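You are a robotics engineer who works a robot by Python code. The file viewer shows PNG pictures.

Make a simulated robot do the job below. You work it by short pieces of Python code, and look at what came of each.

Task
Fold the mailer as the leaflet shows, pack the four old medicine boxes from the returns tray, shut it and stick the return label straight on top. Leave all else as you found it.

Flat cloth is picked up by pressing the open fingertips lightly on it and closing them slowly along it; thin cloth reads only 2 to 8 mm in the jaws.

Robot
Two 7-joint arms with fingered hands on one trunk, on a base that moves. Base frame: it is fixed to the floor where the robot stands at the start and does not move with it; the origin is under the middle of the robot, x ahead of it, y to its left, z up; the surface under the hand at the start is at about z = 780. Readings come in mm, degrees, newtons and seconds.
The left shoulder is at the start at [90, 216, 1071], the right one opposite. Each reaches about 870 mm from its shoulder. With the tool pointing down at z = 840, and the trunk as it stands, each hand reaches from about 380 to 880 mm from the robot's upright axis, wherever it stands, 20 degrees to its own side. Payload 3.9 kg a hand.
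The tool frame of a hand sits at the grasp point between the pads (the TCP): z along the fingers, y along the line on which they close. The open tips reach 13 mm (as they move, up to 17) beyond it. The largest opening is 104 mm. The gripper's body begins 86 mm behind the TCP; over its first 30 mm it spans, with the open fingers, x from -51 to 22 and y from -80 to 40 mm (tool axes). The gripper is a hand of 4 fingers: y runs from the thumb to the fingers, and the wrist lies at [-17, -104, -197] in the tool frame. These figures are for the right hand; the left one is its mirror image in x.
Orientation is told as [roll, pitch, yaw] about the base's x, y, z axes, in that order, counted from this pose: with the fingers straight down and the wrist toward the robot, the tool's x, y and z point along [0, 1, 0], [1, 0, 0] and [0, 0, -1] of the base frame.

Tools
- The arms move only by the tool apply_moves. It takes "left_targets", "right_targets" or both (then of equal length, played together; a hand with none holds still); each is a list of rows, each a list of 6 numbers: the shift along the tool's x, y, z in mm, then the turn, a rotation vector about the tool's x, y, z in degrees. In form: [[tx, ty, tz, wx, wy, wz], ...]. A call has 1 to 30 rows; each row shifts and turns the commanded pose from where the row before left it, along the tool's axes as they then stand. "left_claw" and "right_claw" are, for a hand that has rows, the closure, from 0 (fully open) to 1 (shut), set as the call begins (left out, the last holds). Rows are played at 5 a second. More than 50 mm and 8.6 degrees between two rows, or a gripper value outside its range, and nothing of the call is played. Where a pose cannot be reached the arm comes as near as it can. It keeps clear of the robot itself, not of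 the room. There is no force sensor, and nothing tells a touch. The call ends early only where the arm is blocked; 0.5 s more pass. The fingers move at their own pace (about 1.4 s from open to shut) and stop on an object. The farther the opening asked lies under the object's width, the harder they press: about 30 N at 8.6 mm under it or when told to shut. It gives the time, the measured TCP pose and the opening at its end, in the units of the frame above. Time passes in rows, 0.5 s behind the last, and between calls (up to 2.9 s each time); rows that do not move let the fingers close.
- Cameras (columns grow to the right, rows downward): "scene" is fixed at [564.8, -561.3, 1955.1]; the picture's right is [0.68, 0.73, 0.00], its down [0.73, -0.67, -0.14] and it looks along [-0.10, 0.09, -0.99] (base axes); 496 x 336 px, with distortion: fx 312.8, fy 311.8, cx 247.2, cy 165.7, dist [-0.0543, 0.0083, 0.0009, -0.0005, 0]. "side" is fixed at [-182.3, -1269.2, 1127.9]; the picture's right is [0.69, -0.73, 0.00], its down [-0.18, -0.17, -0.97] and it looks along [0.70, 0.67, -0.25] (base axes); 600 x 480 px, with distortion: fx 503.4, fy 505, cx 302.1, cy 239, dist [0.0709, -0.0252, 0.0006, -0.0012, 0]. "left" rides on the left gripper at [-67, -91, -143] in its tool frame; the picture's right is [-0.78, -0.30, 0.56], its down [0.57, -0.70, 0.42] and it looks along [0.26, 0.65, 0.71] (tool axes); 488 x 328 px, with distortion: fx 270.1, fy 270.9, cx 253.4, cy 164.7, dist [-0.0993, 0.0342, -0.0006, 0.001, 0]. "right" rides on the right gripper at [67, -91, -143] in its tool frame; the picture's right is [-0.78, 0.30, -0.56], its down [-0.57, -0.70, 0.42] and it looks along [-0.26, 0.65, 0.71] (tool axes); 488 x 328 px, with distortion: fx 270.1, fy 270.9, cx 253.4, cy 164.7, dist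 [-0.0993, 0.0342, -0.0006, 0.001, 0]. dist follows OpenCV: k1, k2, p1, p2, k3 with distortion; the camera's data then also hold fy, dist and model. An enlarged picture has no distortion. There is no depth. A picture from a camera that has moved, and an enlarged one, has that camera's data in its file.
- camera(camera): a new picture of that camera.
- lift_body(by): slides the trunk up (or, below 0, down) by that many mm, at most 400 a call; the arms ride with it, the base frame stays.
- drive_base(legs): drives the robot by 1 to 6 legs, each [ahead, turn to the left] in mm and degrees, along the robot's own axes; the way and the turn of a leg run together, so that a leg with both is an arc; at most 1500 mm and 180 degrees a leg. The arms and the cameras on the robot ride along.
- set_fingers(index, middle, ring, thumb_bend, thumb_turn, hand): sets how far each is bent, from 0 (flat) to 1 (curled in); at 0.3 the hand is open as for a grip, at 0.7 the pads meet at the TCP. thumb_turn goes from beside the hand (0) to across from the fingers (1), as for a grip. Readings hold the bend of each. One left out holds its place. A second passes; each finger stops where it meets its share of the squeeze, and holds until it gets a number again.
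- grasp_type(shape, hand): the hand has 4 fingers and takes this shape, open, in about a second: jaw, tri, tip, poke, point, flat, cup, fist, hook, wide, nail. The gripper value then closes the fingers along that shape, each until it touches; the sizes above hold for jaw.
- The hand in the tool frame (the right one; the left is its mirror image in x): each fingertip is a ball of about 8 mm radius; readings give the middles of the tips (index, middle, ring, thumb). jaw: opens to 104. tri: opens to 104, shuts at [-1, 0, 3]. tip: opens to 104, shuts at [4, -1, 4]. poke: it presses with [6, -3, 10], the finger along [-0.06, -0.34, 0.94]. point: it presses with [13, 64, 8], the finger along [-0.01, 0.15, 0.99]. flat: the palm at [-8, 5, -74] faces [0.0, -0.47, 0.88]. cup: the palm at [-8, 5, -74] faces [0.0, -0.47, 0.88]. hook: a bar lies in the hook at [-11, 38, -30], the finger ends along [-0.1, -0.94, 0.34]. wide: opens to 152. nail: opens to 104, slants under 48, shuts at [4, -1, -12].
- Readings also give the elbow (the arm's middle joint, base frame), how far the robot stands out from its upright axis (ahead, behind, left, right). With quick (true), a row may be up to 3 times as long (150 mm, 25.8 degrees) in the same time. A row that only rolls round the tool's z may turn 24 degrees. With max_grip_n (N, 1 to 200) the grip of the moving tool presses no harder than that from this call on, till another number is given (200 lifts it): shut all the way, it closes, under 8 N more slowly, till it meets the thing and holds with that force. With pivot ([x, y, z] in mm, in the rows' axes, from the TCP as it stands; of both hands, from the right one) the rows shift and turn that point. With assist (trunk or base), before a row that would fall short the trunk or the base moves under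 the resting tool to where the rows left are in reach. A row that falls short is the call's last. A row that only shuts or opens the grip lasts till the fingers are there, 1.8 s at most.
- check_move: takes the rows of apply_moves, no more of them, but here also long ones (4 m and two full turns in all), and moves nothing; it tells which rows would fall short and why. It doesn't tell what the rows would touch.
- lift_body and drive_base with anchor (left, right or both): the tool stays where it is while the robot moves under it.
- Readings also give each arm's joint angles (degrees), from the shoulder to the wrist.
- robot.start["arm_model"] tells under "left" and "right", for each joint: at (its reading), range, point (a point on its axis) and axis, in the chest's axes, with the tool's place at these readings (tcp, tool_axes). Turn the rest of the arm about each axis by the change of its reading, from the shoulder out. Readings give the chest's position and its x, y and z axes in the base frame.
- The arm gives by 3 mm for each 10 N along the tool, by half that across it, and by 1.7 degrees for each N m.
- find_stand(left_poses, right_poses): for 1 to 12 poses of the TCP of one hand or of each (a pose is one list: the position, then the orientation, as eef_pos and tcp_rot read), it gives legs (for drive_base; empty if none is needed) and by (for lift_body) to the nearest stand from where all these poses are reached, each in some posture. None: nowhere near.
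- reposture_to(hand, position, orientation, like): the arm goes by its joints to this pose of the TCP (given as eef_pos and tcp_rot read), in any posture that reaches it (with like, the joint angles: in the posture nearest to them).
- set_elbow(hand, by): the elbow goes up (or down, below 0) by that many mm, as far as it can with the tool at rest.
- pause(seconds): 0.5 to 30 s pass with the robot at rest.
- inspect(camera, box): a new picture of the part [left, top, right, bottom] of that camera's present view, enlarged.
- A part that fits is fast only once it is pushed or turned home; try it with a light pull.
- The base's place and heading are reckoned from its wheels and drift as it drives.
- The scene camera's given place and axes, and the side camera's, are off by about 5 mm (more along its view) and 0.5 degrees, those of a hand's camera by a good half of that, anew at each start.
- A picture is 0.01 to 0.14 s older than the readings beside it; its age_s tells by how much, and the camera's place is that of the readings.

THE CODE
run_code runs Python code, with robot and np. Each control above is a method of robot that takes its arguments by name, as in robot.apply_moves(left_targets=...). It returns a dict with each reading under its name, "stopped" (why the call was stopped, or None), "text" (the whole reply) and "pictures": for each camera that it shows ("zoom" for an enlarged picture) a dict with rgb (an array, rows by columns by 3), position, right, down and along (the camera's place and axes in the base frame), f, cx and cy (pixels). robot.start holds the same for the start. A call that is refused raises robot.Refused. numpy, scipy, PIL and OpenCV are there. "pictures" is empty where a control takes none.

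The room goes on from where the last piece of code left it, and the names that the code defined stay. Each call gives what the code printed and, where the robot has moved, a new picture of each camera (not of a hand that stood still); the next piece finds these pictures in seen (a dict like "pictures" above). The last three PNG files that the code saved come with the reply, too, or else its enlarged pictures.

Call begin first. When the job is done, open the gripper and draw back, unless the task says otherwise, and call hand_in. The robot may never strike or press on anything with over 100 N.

Request:
begin()

```text
The code runs in /workdir/runs/start0.
time: 0.0
left_eef_pos: [605.6, 23.5, 1071.6]
left_tcp_rot: [0.1, 0.0, 0.0]
left_gripper_width: 103.9
left_shape: jaw
left_bend: [0.3, 0.3, 0.3, 0.3, 0.98]
left_fingertips: [[-12.1, 58.7, 3.1], [11.2, 60.4, 3.6], [34.8, 59.6, -0.7], [-0.4, -59.5, 0.3]]
left_joint angles: [101.1, 50.2, -62.7, 80.1, -103.9, 88.0, -128.8]
left_elbow: [341.1, 324.1, 1169.7]
right_eef_pos: [482.7, -366.3, 1035.7]
right_tcp_rot: [0.0, 0.1, 0.0]
right_gripper_width: 103.5
right_shape: jaw
right_bend: [0.3, 0.3, 0.3, 0.3, 0.98]
right_fingertips: [[11.9, 59.4, 2.9], [-10.6, 60.1, 4.3], [-34.4, 59.0, 0.0], [-0.1, -59.8, 0.9]]
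right_joint angles: [39.6, 132.9, -25.3, 127.9, 113.5, -50.6, 30.7]
right_elbow: [31.9, -446.0, 1231.9]
trunk travel left (down, up): [-500.0, 440.0]
robot x, y, heading: [0.9, -0.7, -0.0]
stands out: [683.0, 235.0, 398.0, 524.0]
chest position: [1.5, 0.6, 1047.1]
chest axes: [[1.0, 0.0, -0.0002], [0.0, 1.0, 0.0001], [0.0002, -0.0001, 1.0]]
at 0 s; pictures: scene, right, left, side
```

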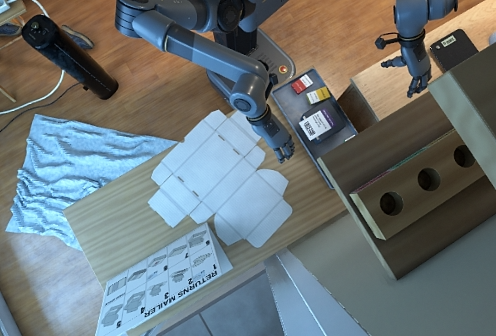

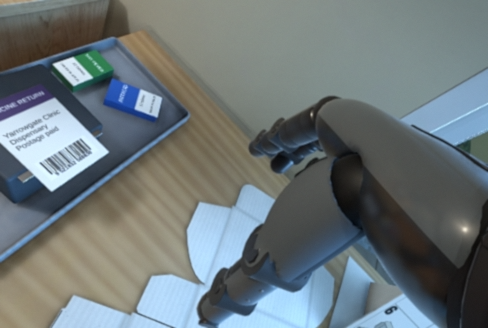

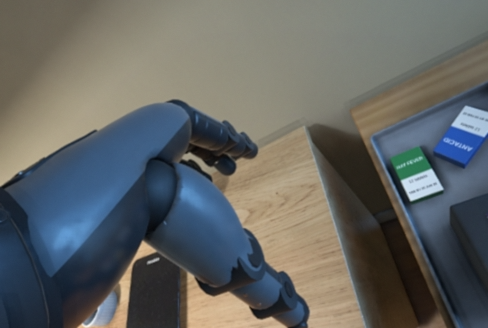

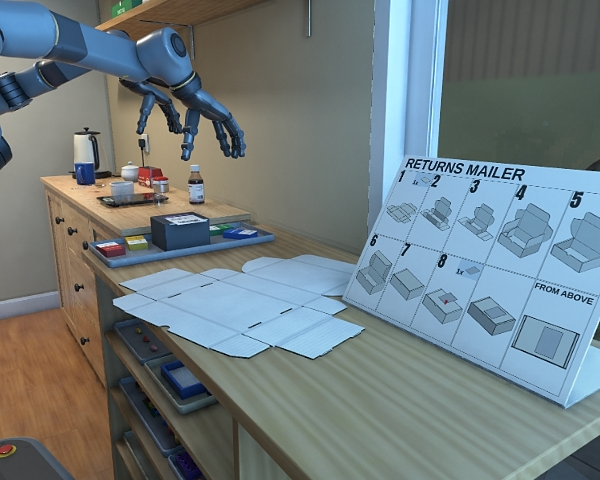

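```python
from PIL import Image
import cv2
def save(p,name): Image.fromarray(p['rgb']).save(name)
r=robot.inspect(camera='side',box=[340,150,600,420]); print(r['text']); save(r['pictures']['zoom'],'a.png'); print(r['pictures']['zoom']['rgb'].shape)
r=robot.inspect(camera='scene',box=[90,215,240,336]); save(r['pictures']['zoom'],'b.png')
r=robot.inspect(camera='scene',box=[135,95,305,255]); save(r['pictures']['zoom'],'c.png')
print(robot.start.keys()); print(robot.start['arm_model'])
```

```text
1.79 times; it has an f, cx and cy of its own
(479, 600, 3)
dict_keys(['stopped', 'text', 'time', 'left_eef_pos', 'left_tcp_rot', 'left_gripper_width', 'left_shape', 'left_bend', 'left_fingertips', 'left_joint angles', 'left_elbow', 'right_eef_pos', 'right_tcp_rot', 'right_gripper_width', 'right_shape', 'right_bend', 'right_fingertips', 'right_joint angles', 'right_elbow', 'trunk travel left (down, up)', 'robot x, y, heading', 'stands out', 'chest position', 'chest axes', 'pictures', 'arm_model'])
{'left': {'at': [101.14, 50.22, -62.69, 80.12, -103.91, 87.97, -128.85], 'range': [[-66.0, 170.0], [-23.0, 147.0], [-147.0, 147.0], [2.0, 144.0], [-164.0, 164.0], [-115.0, 115.0], [-172.0, 172.0]], 'point': [[69.8, 153.6, 0.1], [90.0, 215.9, 23.5], [161.3, 256.9, 50.9], [339.3, 326.7, 123.8], [418.4, 260.1, 169.6], [501.1, 41.1, 221.7], [534.2, 41.1, 177.8]], 'axis': [[0.0, -0.9554, -0.2954], [-0.1934, -0.2899, 0.9373], [-0.8225, -0.4729, -0.3159], [0.4172, -0.1242, -0.9003], [-0.5218, 0.7783, -0.3492], [0.622, 0.6273, 0.4687], [-0.6019, 0.0002, 0.7986]], 'slides': [False, False, False, False, False, False, False], 'tcp': [605.5, 24.3, 25.1], 'tool_axes': [[0.0, 1.0, -0.0002], [1.0, 0.0, 0.0001], [0.0001, -0.0002, -1.0]]}, 'right': {'at': [39.55, 132.87, -25.32, 127.91, 113.52, -50.62,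 30.69], 'range': [[-66.0, 170.0], [-23.0, 147.0], [-147.0, 147.0], [2.0, 144.0], [-164.0, 164.0], [-115.0, 115.0], [-172.0, 172.0]], 'point': [[69.8, -153.4, 0.1], [82.9, -221.6, 4.6], [59.0, -287.7, 55.4], [31.2, -444.8, 183.5], [141.5, -421.5, 191.5], [378.2, -383.3, 185.7], [411.3, -383.3, 141.8]], 'axis': [[0.0, -0.9553, 0.2956], [-0.7709, -0.1882, -0.6085], [-0.276, -0.7622, 0.5855], [-0.1891, 0.6404, 0.7444], [0.9131, 0.3936, -0.1066], [0.4067, -0.8603, 0.3074], [0.6019, -0.0007, -0.7986]], 'slides': [False, False, False, False, False, False, False], 'tcp': [482.7, -366.6, -10.8], 'tool_axes': [[0.001, 1.0, -0.0002], [1.0, -0.001, 0.0001], [0.0001, -0.0002, -1.0]]}}
at 0 s; pictures: a.png, b.png, c.png
```

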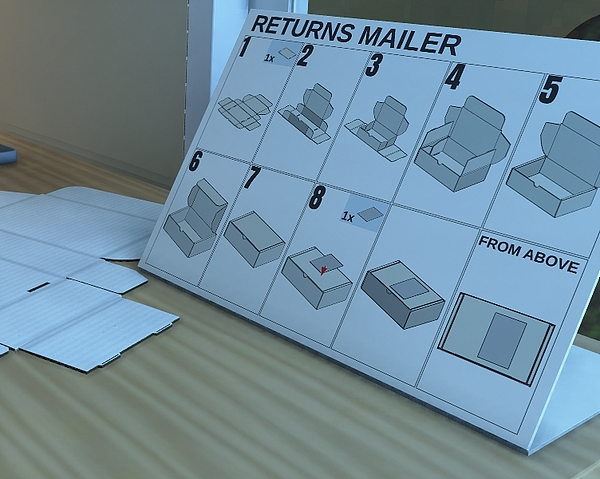

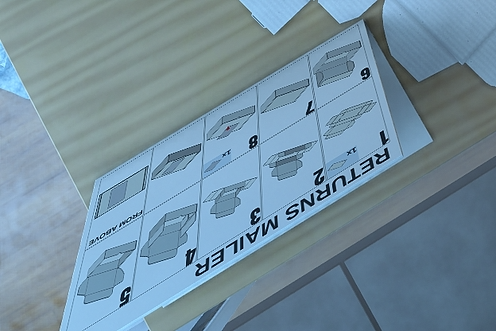

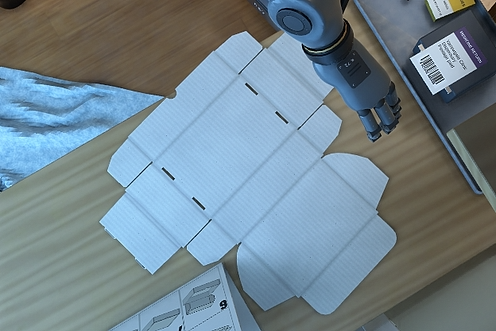

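```python
r=robot.inspect(camera='side',box=[375,160,475,240]); save(r['pictures']['zoom'],'a.png')
r=robot.inspect(camera='side',box=[460,175,600,285]); save(r['pictures']['zoom'],'b.png')
r=robot.inspect(camera='side',box=[350,230,490,340]); save(r['pictures']['zoom'],'c.png')
```

```text
at 0 s; pictures: a.png, b.png, c.png
```

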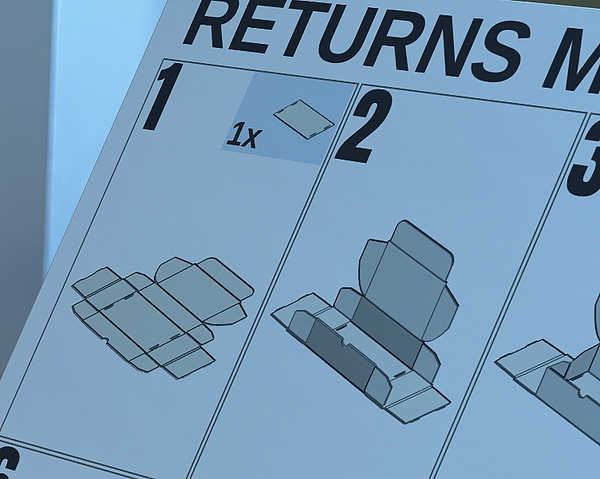

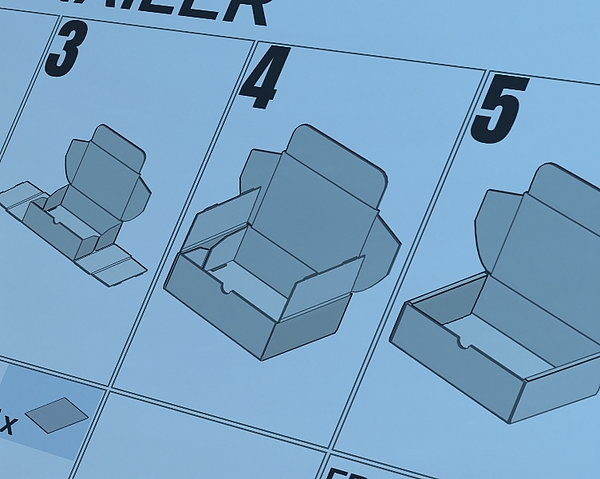

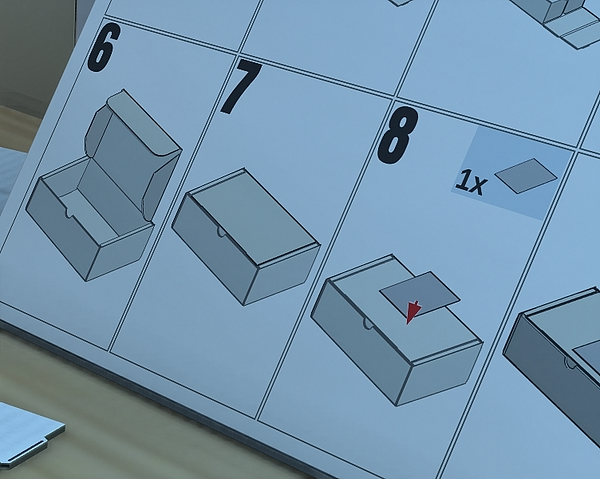

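```python
r=robot.inspect(camera='side',box=[460,275,600,385]); save(r['pictures']['zoom'],'a.png')
r=robot.inspect(camera='side',box=[80,180,280,290]); save(r['pictures']['zoom'],'b.png')
r=robot.inspect(camera='side',box=[100,230,380,380]); save(r['pictures']['zoom'],'c.png')
```

```text
at 0 s; pictures: a.png, b.png, c.png
```

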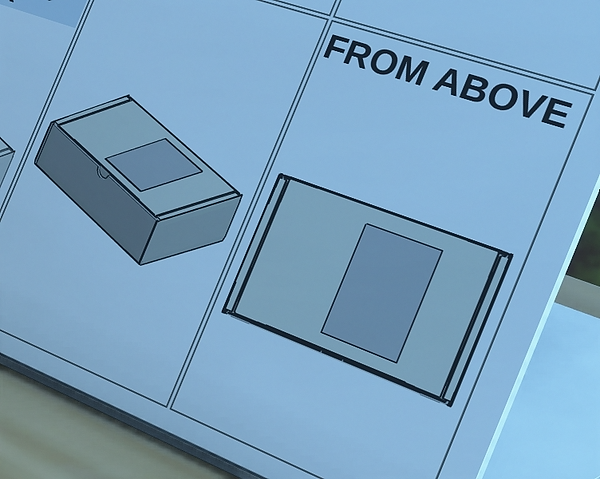

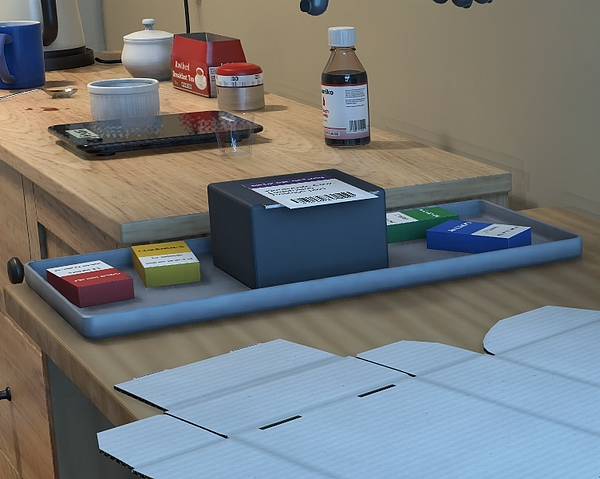

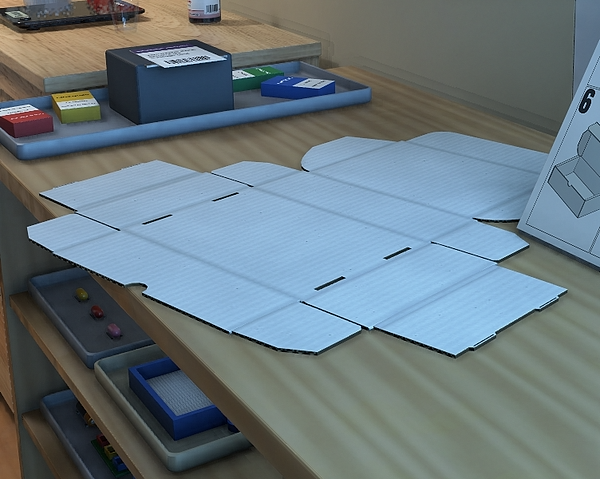

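```python
from scipy.spatial.transform import Rotation as Rot
from PIL import ImageDraw
for k,p in robot.start['pictures'].items(): print(k,{a:b for a,b in p.items() if a!='rgb'})
def camK(p):
    K=np.array([[p['f'],0,p['cx']],[0,p.get('fy',p['f']),p['cy']],[0,0,1.]])
    d=np.array(p.get('dist',[0,0,0,0,0]),float)
    R=np.array([p['right'],p['down'],p['along']],float)
    return K,d,R,np.array(p['position'],float)
def proj(p,X):
    K,d,R,c=camK(p); X=np.atleast_2d(np.array(X,float)); Y=(X-c)@R.T
    x=Y[:,0]/Y[:,2]; y=Y[:,1]/Y[:,2]; r2=x*x+y*y
    k=1+d[0]*r2+d[1]*r2*r2+d[4]*r2**3
    xd=x*k+2*d[2]*x*y+d[3]*(r2+2*x*x); yd=y*k+d[2]*(r2+2*y*y)+2*d[3]*x*y
    o=np.c_[K[0,0]*xd+K[0,2],K[1,1]*yd+K[1,2]]
    o[(Y[:,2]<=0)|(r2>2.5)]=-1e4
    return o
def ray(p,uv):
    K,d,R,c=camK(p)
    n=cv2.undistortPoints(np.array(uv,float).reshape(1,1,2),K,d).ravel()
    v=np.array([n[0],n[1],1.])@R
    return c,v/np.linalg.norm(v)
def onz(p,uv,z):
    c,v=ray(p,uv); return c+v*(z-c[2])/v[2]
def tri(*obs):
    A=np.zeros((3,3));b=np.zeros(3);rs=[]
    for p,uv in obs:
        c,v=ray(p,uv);M=np.eye(3)-np.outer(v,v);A+=M;b+=M@c;rs.append((c,M))
    X=np.linalg.solve(A,b); return X,[round(float(np.linalg.norm(M@(X-c))),1) for c,M in rs]
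def top(p,z,x0,x1,y0,y1,s=2,grid=50,name=None):
    H=int((x1-x0)*s);W=int((y1-y0)*s)
    vv,uu=np.mgrid[0:H,0:W]
    X=np.c_[(x1-vv/s).ravel(),(y1-uu/s).ravel(),np.full(H*W,z)]
    m=proj(p,X).astype(np.float32).reshape(H,W,2)
    im=Image.fromarray(cv2.remap(p['rgb'],m[...,0],m[...,1],cv2.INTER_CUBIC))
    d=ImageDraw.Draw(im,'RGBA')
    if grid:
        for x in range(int(np.ceil(x0/grid)*grid),int(x1)+1,grid):
            d.line([0,(x1-x)*s,W,(x1-x)*s],fill=(255,0,0,70)); d.text((2,(x1-x)*s),str(x),fill=(255,255,0,255))
        for y in range(int(np.ceil(y0/grid)*grid),int(y1)+1,grid):
            d.line([(y1-y)*s,0,(y1-y)*s,H],fill=(255,0,0,70)); d.text(((y1-y)*s+2,2),str(y),fill=(255,255,0,255))
    if name: im.save(name)
    return im
def zoom(cam,box,name=None):
    p=robot.inspect(camera=cam,box=[int(b) for b in box])['pictures']['zoom']
    if name: save(p,name)
    return p
zs=zoom('scene',[135,95,305,255]); zd=zoom('side',[100,230,380,380])
print(tri((zs,(196,204)),(zd,(398,253))),tri((zs,(168,174)),(zd,(330,283))),tri((zs,(252,88)),(zd,(158,219))),tri((zs,(281,118)),(zd,(226,196))))
top(zs,783,250,800,-750,-200,2,name='a.png')
top(robot.start['pictures']['scene'],780,100,900,-1100,300,0.8,100,name='b.png')
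top(zd,783,250,800,-750,-200,2,name='c.png')
```

```text
scene {'position': array([ 564.8, -561.3, 1955.1]), 'right': array([0.6803, 0.733 , 0.    ]), 'down': array([ 0.7262, -0.674 , -0.1353]), 'along': array([-0.0991,  0.092 , -0.9908]), 'f': 312.8, 'cx': 247.2, 'cy': 165.7, 'fy': 311.8, 'dist': array([-0.0543,  0.0083,  0.0009, -0.0005,  0.    ]), 'model': 'radial', 'age_s': 0.033}
right {'position': array([ 393.4, -299.6, 1179. ]), 'right': array([ 0.2953, -0.7752,  0.5585]), 'down': array([-0.7014, -0.5728, -0.4241]), 'along': array([ 0.6487, -0.2665, -0.7128]), 'f': 270.1, 'cx': 253.4, 'cy': 164.7, 'fy': 270.9, 'dist': array([-0.0993,  0.0342, -0.0006,  0.001 ,  0.    ]), 'model': 'radial', 'age_s': 0.048}
left {'position': array([ 514.6,  -43.7, 1215.2]), 'right': array([-0.2965, -0.7752, -0.5578]), 'down': array([-0.7011,  0.5733, -0.424 ]), 'along': array([ 0.6485,  0.2654, -0.7134]), 'f': 270.1, 'cx': 253.4, 'cy': 164.7, 'fy': 270.9, 'dist': array([-0.0993,  0.0342, -0.0006,  0.001 ,  0.    ]), 'model': 'radial', 'age_s': 0.048}
side {'position': array([ -182.3, -1269.2,  1127.9]), 'right': array([ 0.6881, -0.7256,  0.    ]), 'down': array([-0.1785, -0.1693, -0.9693]), 'along': array([ 0.7033,  0.667 , -0.246 ]), 'f': 503.4, 'cx': 302.1, 'cy': 239.0, 'fy': 505.0, 'dist': array([ 0.0709, -0.0252,  0.0006, -0.0012,  0.    ]), 'model': 'radial', 'age_s': 0.033}
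(array([ 396.138651  , -674.45571995,  787.29824529]), [6.1, 6.1]) (array([ 320.43360452, -675.98504795,  785.96537737]), [6.7, 6.7]) (array([ 308.07157251, -454.93319587,  785.30041552]), [8.8, 8.8]) (array([ 385.56496219, -453.06927193,  786.24887245]), [7.2, 7.2])
at 0 s; pictures: a.png, b.png, c.png
```

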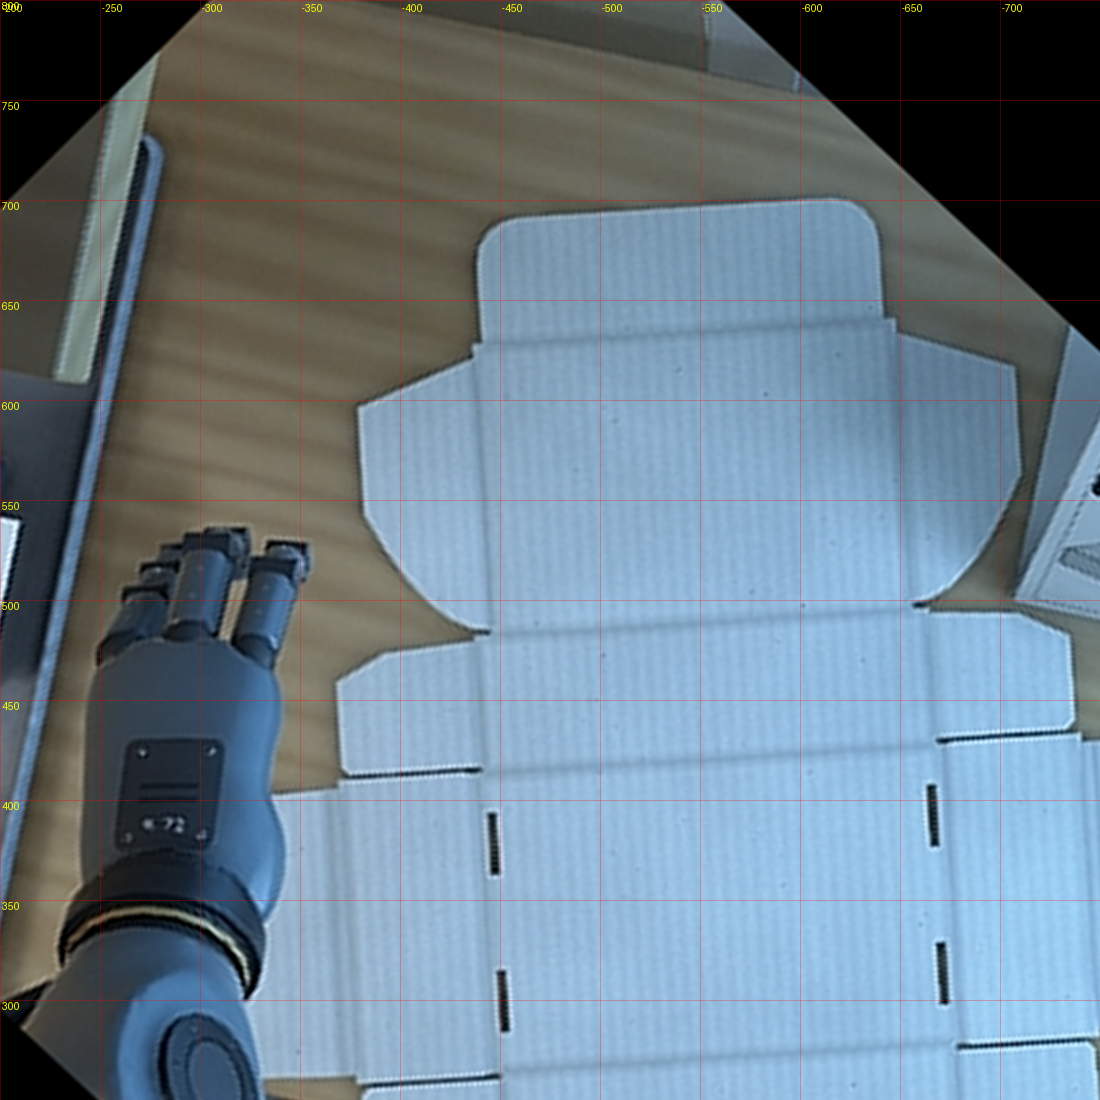

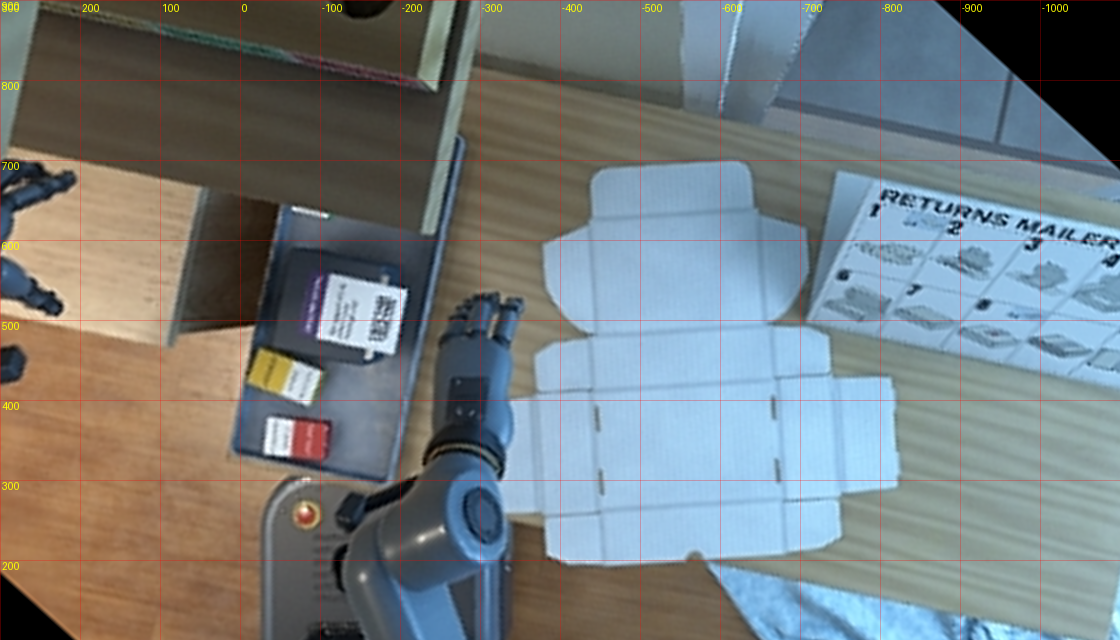

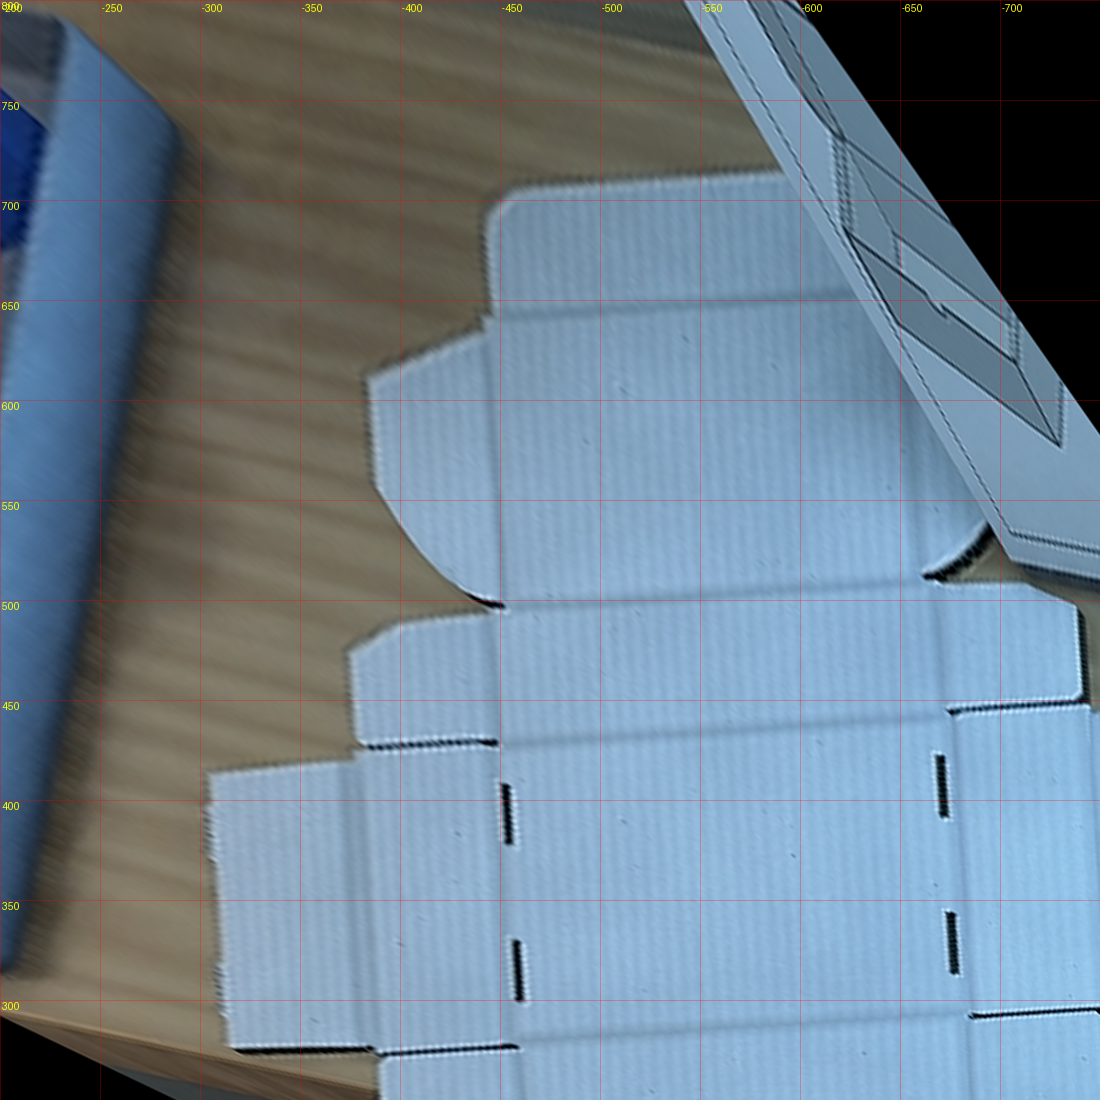

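```python
ps=robot.start['pictures']['scene']
top(ps,0,-1200,600,-2000,600,0.4,200,name='a.png')
top(ps,250,-600,600,-1000,600,0.6,100,name='b.png')
zoom('side',[0,240,300,480],'c.png')
for uv in [(35,115),(178,141),(6,232),(80,250)]: print(onz(ps,uv,0).round())
for uv in [(63,211),(178,143),(275,100),(100,280)]: print(onz(ps,uv,780).round())
```

```text
[ -836. -1178.     0.]
[ -49. -595.    0.]
[ -358. -1786.     0.]
[   52. -1497.     0.]
[  100. -1081.   780.]
[ 202. -587.  780.]
[ 330. -195.  780.]
[  391. -1137.   780.]
at 0 s; pictures: a.png, b.png, c.png
```

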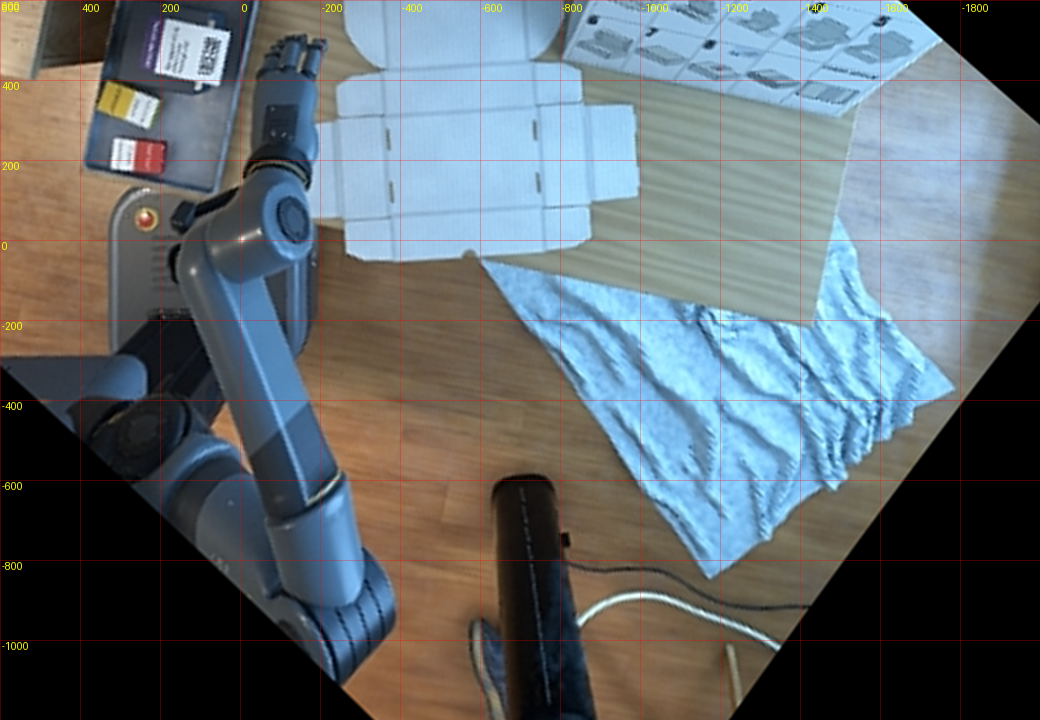

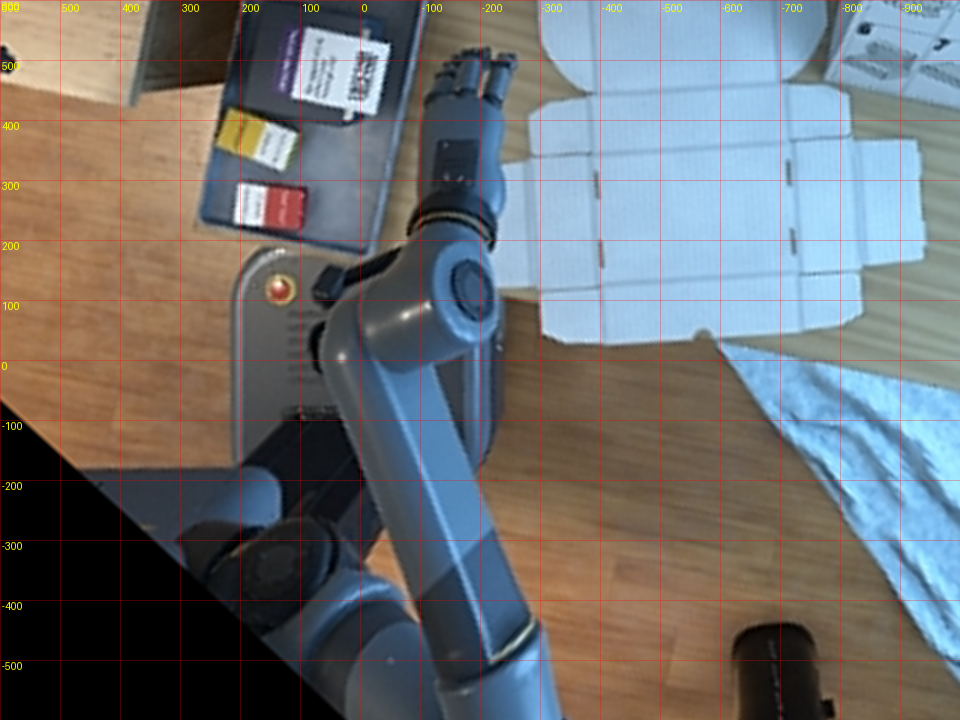

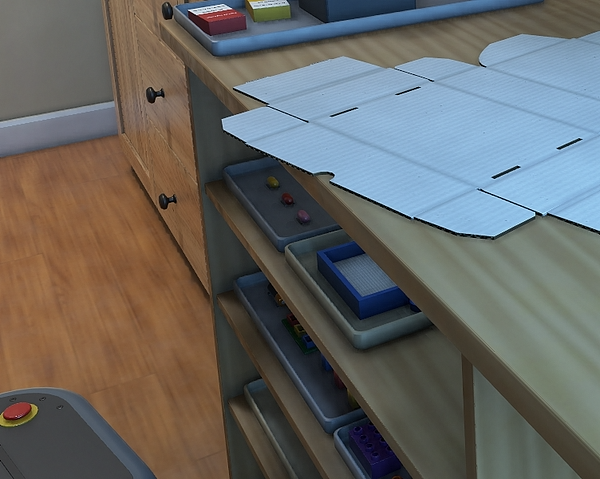

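```python
R0=np.array([[0,1,0],[1,0,0],[0,0,-1.]]).T
def rpy2R(rpy): return Rot.from_euler('xyz',rpy,degrees=True).as_matrix()@R0
def R2rpy(R): return Rot.from_matrix(R@R0.T).as_euler('xyz',degrees=True)
S=dict(robot.start)
def upd(r):
    global S
    for k,v in r.items():
        if k not in('pictures',): S[k]=v
    if r.get('stopped'): print('STOPPED:',r['stopped'])
    return r
def pose(h): return np.array(S[h+'_eef_pos'],float),rpy2R(S[h+'_tcp_rot'])
def tips(h):
    p,R=pose(h); return p+np.array(S[h+'_fingertips'])@R.T
zoom('side',[90,0,290,170],'a.png')
zoom('side',[0,0,600,480],'b.png')
zoom('scene',[270,60,370,170],'c.png')
```

```text
at 0 s; pictures: a.png, b.png, c.png
```

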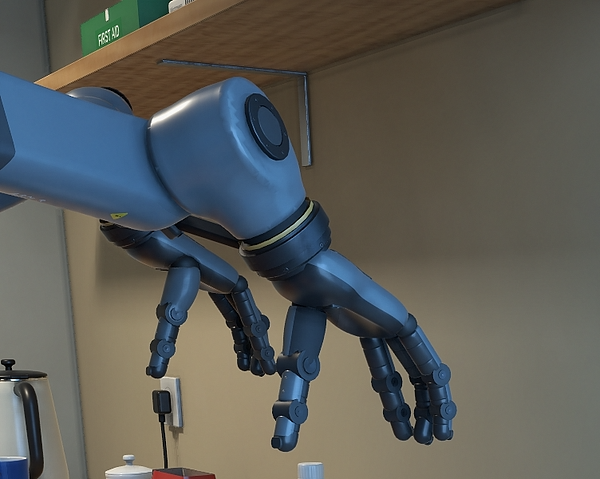

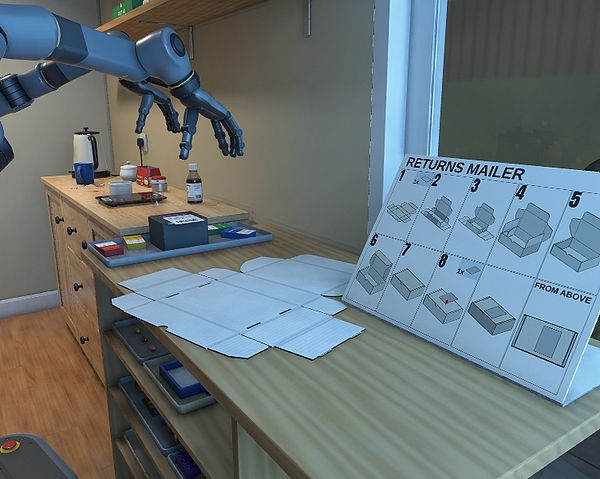

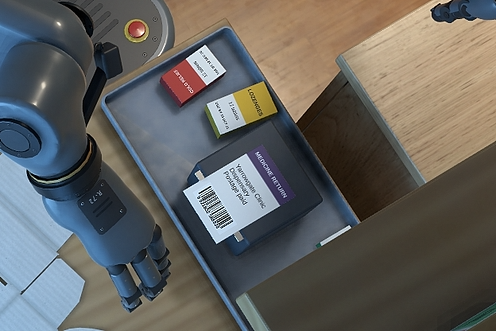

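```python
pd=robot.start['pictures']['side']
tv=np.array([np.cos(np.radians(-11.7)),np.sin(np.radians(-11.7)),0]); sv=np.array([-tv[1],tv[0],0])
c,v=ray(pd,(193,24)); k=(885-c@tv)/(v@tv); X=c+k*v; print('bracket',X,X@sv)
print('shelf corner',onz(ps,(319,160),X[2]+20), onz(ps,(319,160),X[2]+20)@tv,onz(ps,(319,160),X[2]+20)@sv)
r=upd(robot.drive_base(legs=[[-30,0],[0,45],[-330,0],[0,-85]])); print(r['text'])
```

```text
bracket [ 981.8627015   377.05692595 1424.56606791] 568.3320244381817
shelf corner [ 587.6392529  -420.17556471 1444.56606791] 660.6360272015814 -292.27972269300886
time: 8.4
left_eef_pos: [207.4, -626.0, 1071.9]
left_tcp_rot: [0.1, -0.1, -42.4]
left_gripper_width: 103.9
left_shape: jaw
left_bend: [0.3, 0.3, 0.3, 0.3, 0.98]
left_fingertips: [[-12.1, 58.7, 3.1], [11.2, 60.4, 3.6], [34.8, 59.6, -0.7], [-0.4, -59.5, 0.3]]
left_joint angles: [101.1, 50.3, -62.7, 80.2, -103.9, 88.0, -128.8]
left_elbow: [211.6, -222.2, 1170.8]
right_eef_pos: [-146.7, -831.5, 1035.7]
right_tcp_rot: [0.0, -0.1, -42.4]
right_gripper_width: 103.8
right_shape: jaw
right_bend: [0.3, 0.3, 0.3, 0.3, 0.98]
right_fingertips: [[11.9, 59.4, 2.9], [-10.6, 60.1, 4.3], [-34.9, 59.9, -0.2], [-0.1, -59.8, 0.9]]
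right_joint angles: [39.5, 132.7, -25.2, 127.9, 113.4, -50.8, 30.8]
right_elbow: [-533.1, -585.2, 1228.3]
trunk travel left (down, up): [-500.0, 440.0]
robot x, y, heading: [-261.7, -235.5, -42.5]
stands out: [683.0, 236.0, 399.0, 524.0]
chest position: [-255.8, -235.3, 1046.7]
chest axes: [[0.7387, -0.6741, -0.0002], [0.6741, 0.7387, -0.0003], [0.0004, 0.0001, 1.0]]
at 8 s; pictures: scene, right, left, side
```

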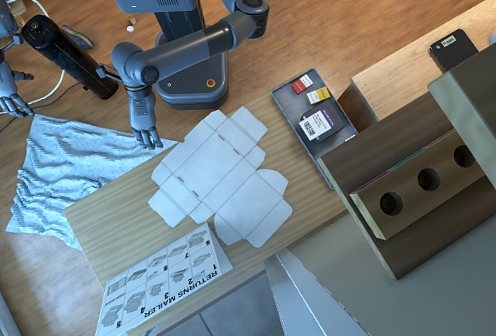

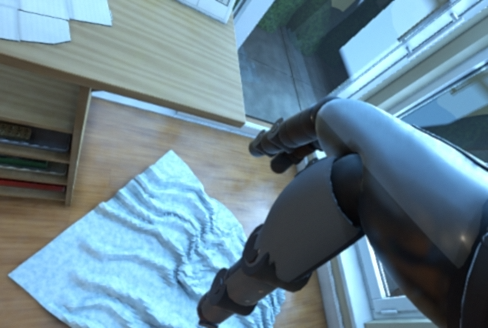

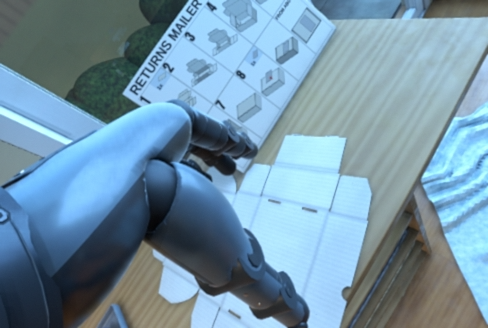

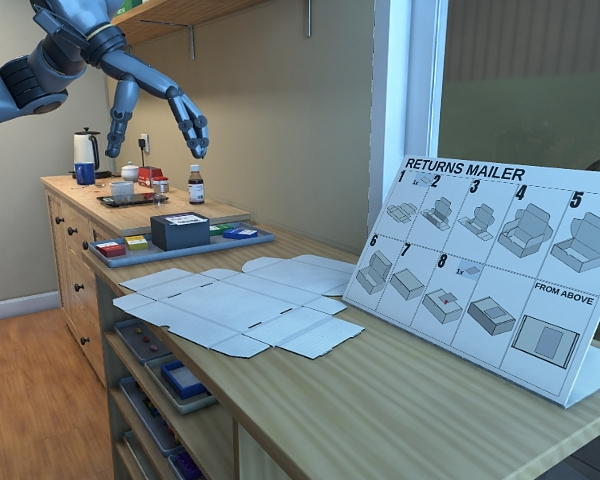

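```python
top(seen['right'],0,-800,800,-1800,200,0.4,200,name='a.png')
top(seen['scene'],250,-600,600,-1000,200,0.6,100,name='b.png')
print(onz(seen['right'],(9,275),0),onz(seen['right'],(172,151),0))
```

```text
[  -5.13375317 -604.61249728    0.        ] [  433.59083177 -1269.15145066     0.        ]
at 8 s; pictures: a.png, b.png
```

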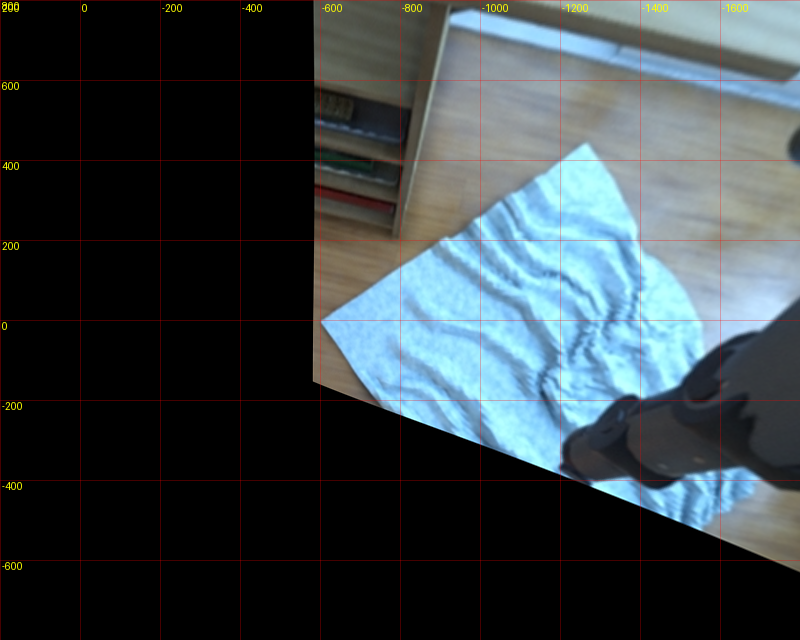

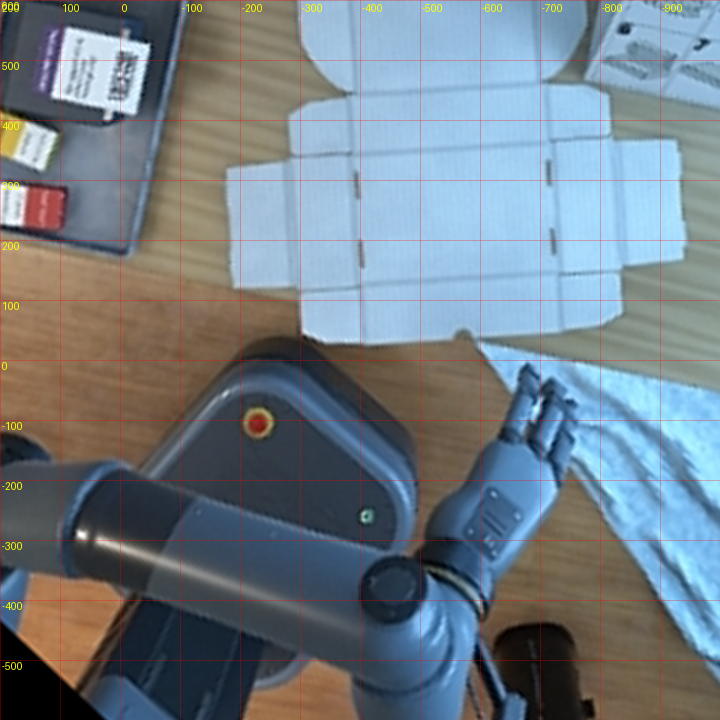

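```python
r=upd(robot.drive_base(legs=[[125,0],[0,30.5]])); print(r['text'])
```

```text
time: 11.5
left_eef_pos: [436.7, -415.0, 1071.5]
left_tcp_rot: [0.1, 0.0, -11.1]
left_gripper_width: 103.9
left_shape: jaw
left_bend: [0.3, 0.3, 0.3, 0.3, 0.98]
left_fingertips: [[-12.1, 58.7, 3.1], [11.2, 60.4, 3.6], [34.8, 59.6, -0.7], [-0.4, -59.5, 0.3]]
left_joint angles: [101.1, 50.3, -62.7, 80.1, -103.9, 87.9, -128.9]
left_elbow: [234.4, -67.1, 1170.6]
right_eef_pos: [239.5, -774.0, 1037.1]
right_tcp_rot: [0.0, -0.1, -11.2]
right_gripper_width: 103.8
right_shape: jaw
right_bend: [0.3, 0.3, 0.3, 0.3, 0.98]
right_fingertips: [[11.9, 59.4, 2.9], [-10.6, 60.1, 4.3], [-34.9, 59.9, -0.2], [-0.1, -59.8, 0.9]]
right_joint angles: [39.6, 132.7, -25.2, 127.9, 113.4, -50.8, 30.8]
right_elbow: [-217.1, -764.0, 1229.4]
trunk travel left (down, up): [-500.0, 440.0]
robot x, y, heading: [-161.8, -322.1, -11.2]
stands out: [684.0, 238.0, 399.0, 524.0]
chest position: [-163.2, -321.3, 1047.9]
chest axes: [[0.981, -0.1938, -0.0003], [0.1938, 0.981, -0.0003], [0.0003, 0.0002, 1.0]]
at 12 s; pictures: scene, right, left, side
```

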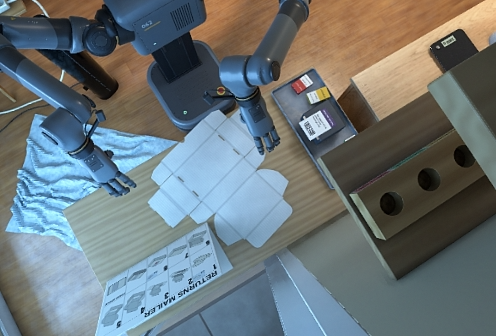

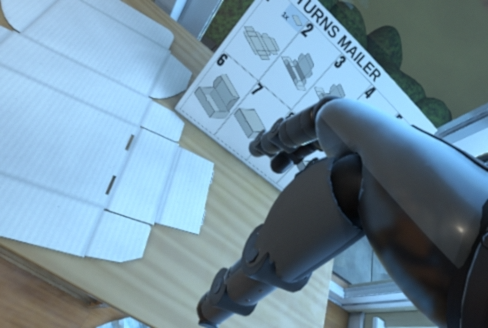

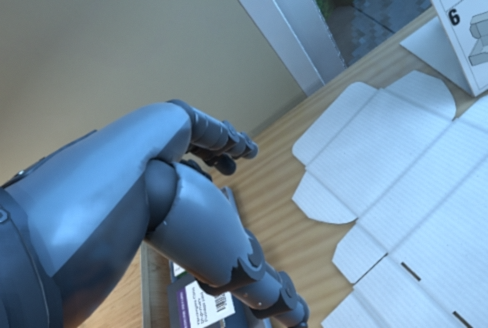

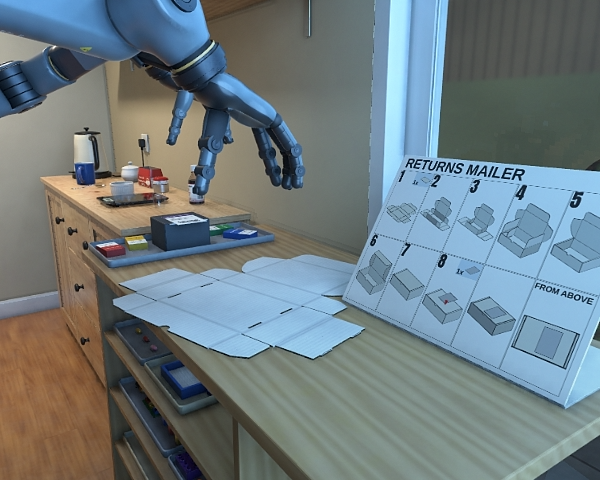

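```python
from scipy.spatial.transform import Slerp
HW=-11.5; OW=np.array([-162.,-322.,0]); RW=Rot.from_euler('z',HW,degrees=True).as_matrix()
def toW(X): return (np.array(X,float)-OW)@RW
def toB(X): return np.array(X,float)@RW.T+OW
CAL={}
def W(p,cam=None):
    q=dict(p); q['position']=toW(p['position'])
    for k in('right','down','along'): q[k]=np.array(p[k])@RW
    q['cam']=cam
    if cam in CAL: q=CAL[cam](q)
    return q
def pose(h): return toW(S[h+'_eef_pos']),RW.T@rpy2R(S[h+'_tcp_rot'])
def tips(h):
    p,R=pose(h); return p+np.array(S[h+'_fingertips'])@R.T
def zoom(cam,box,name=None):
    p=robot.inspect(camera=cam,box=[int(b) for b in box])['pictures']['zoom']
    if name: save(p,name)
    q=W(p,cam)
    if cam in('left','right'): q['pose']=pose(cam)
    return q
def shot(cam,name=None):
    p=robot.camera(camera=cam)['pictures'][cam]
    if name: save(p,name)
    q=W(p,cam)
    if cam in('left','right'): q['pose']=pose(cam)
    return q
SZ={'scene':(496,336),'side':(600,480),'left':(488,328),'right':(488,328)}
def look(cam,X,rad,name=None):
    p=shot(cam); uv=proj(p,X)[0]; d=np.linalg.norm(np.array(X)-p['position'])
    w,hh=SZ[cam]; ry=max(rad*p['f']/d,hh/12); rx=ry*w/hh
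    rx=min(rx,w/2);ry=min(ry,hh/2)
    cx=np.clip(uv[0],rx,w-rx);cy=np.clip(uv[1],ry,hh-ry)
    return zoom(cam,[cx-rx,cy-ry,cx+rx,cy+ry],name)
def mosaic(ps,name,cols=2,sc=1):
    ims=[Image.fromarray(p['rgb']) if isinstance(p,dict) else p for p in ps]
    if sc!=1: ims=[i.resize((int(i.width*sc),int(i.height*sc)),Image.LANCZOS) for i in ims]
    w=max(i.width for i in ims);hh=max(i.height for i in ims);n=(len(ims)+cols-1)//cols
    M=Image.new('RGB',(w*cols,hh*n))
    for k,i in enumerate(ims): M.paste(i,((k%cols)*w,(k//cols)*hh))
    M.save(name)
CMD={h:pose(h) for h in('left','right')}
def sync(*hs):
    for h in hs or('left','right'): CMD[h]=pose(h)
def plan(L,Rr,step,astep):
    way={'left':L,'right':Rr}; hs=[h for h in way if way[h]]
    n=max(len(way[h]) for h in hs); cur={h:CMD[h] for h in hs}; rows={h:[] for h in hs}; ps_={h:[] for h in hs}
    for i in range(n):
        tg={}
        for h in hs:
            w=way[h][min(i,len(way[h])-1)]
            tg[h]=(np.array(w[0],float),cur[h][1] if w[1] is None else w[1])
        m=max(max(np.linalg.norm(tg[h][0]-cur[h][0])/step,np.degrees(Rot.from_matrix(cur[h][1].T@tg[h][1]).magnitude())/astep) for h in hs)
        m=max(1,int(np.ceil(m-1e-6)))
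        for h in hs:
            p0,A=cur[h];p1,B=tg[h];rv=Rot.from_matrix(A.T@B).as_rotvec();pp,Rp=p0,A
            for k in range(1,m+1):
                p=p0+(p1-p0)*k/m;R=A@Rot.from_rotvec(rv*k/m).as_matrix()
                rows[h].append([float(x) for x in np.r_[Rp.T@(p-pp),np.degrees(rv/m)]]);ps_[h].append((p,R));pp,Rp=p,R
            cur[h]=(p1,B)
    return hs,rows,ps_
def st(hs=('left','right')):
    for h in hs:
        p,R=pose(h); e=p-CMD[h][0]; a=np.degrees(Rot.from_matrix(R@CMD[h][1].T).as_rotvec())
        print(h,'p',p.round(1),'rpy',R2rpy(R).round(0),'err',e.round(1),a.round(1),'w',S[h+'_gripper_width'],'bend',S[h+'_bend'],'q',np.round(S[h+'_joint angles']).astype(int))
def go(L=None,R=None,step=30,astep=7,lc=None,rc=None,quiet=False,**kw):
    hs,rows,ps_=plan(L,R,step,astep); n=len(rows[hs[0]]); ok=True
    for i in range(0,n,30):
        a={h+'_targets':rows[h][i:i+30] for h in hs}
        if i==0:
            if lc is not None:a['left_claw']=lc
            if rc is not None:a['right_claw']=rc
        r=upd(robot.apply_moves(**a,**kw))
        for h in hs: CMD[h]=ps_[h][min(i+30,n)-1]
        ex=[l for l in r['text'].split('\n') if l and not l.startswith(('left_','right_','time','trunk','robot x','stands','chest','at '))]
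        if ex: print(ex)
        if r.get('stopped'): ok=False; st(hs); sync(*hs); break
    if not quiet and ok: st(hs)
    return ok
def chk(L=None,R=None):
    hs,rows,_=plan(L,R,1e4,170)
    return robot.check_move(**{h+'_targets':rows[h] for h in hs})['text']
def shape(h,s): return upd(robot.grasp_type(shape=s,hand=h))
def fing(h,**k): return upd(robot.set_fingers(hand=h,**k))
def claw(h,c,n=1,**kw):
    r=upd(robot.apply_moves(**{h+'_targets':[[0]*6]*n,h+'_claw':c},**kw)); return r
st()
ims=[]
for s in['point','poke','flat','hook','nail']:
    shape('right',s); print(s,S['right_bend'],S['right_fingertips'],S['right_gripper_width'])
    ims.append(zoom('side',[150,40,350,200]))
claw('right',0.7); print(S['right_bend'],S['right_fingertips'],S['right_gripper_width']);ims.append(zoom('side',[150,40,350,200]))
mosaic(ims,'a.png',3,0.8)
```

```text
left p [ 605.2   28.2 1071.5] rpy [0. 0. 0.] err [0. 0. 0.] [0. 0. 0.] w 103.9 bend [0.3, 0.3, 0.3, 0.3, 0.98] q [ 101   50  -63   80 -104   88 -129]
right p [ 483.6 -362.9 1037.1] rpy [ 0. -0.  0.] err [0. 0. 0.] [0. 0. 0.] w 103.8 bend [0.3, 0.3, 0.3, 0.3, 0.98] q [ 40 133 -25 128 113 -51  31]
point [0.29, 0.96, 0.96, 0.95, 0.82] [[11.6, 59.7, 1.6], [-11.4, -8.5, -50.2], [-30.6, -11.1, -55.5], [20.6, 32.1, -26.7]] 0.0
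poke [0.73, 0.91, 0.92, 1.0, 0.84] [[6.7, -7.5, -0.4], [-10.4, -3.7, -43.6], [-30.6, -6.5, -48.9], [18.6, 2.7, -33.6]] 0.0
flat [0.03, 0.04, 0.05, 0.35, 0.06] [[16.0, 91.8, -19.9], [-11.1, 100.1, -13.7], [-37.5, 92.4, -19.1], [43.4, 54.2, -43.5]] 0.0
hook [0.6, 0.51, 0.53, 0.35, 0.12] [[9.5, 34.1, -15.5], [-11.3, 38.6, -8.6], [-32.9, 35.8, -12.8], [49.5, 48.7, -41.5]] 39.8
nail [0.33, 0.91, 0.92, 0.08, 0.94] [[12.3, 56.5, 2.6], [-10.4, -1.5, -42.2], [-29.5, -4.5, -48.7], [5.9, -56.2, 3.0]] 94.2
[0.71, 0.93, 0.95, 0.49, 1.0] [[8.9, 20.9, -11.9], [-10.9, -4.1, -45.6], [-30.4, -6.9, -52.9], [0.1, -25.8, -13.5]] 31.9
at 19 s; pictures: scene, right, side, a.png
```

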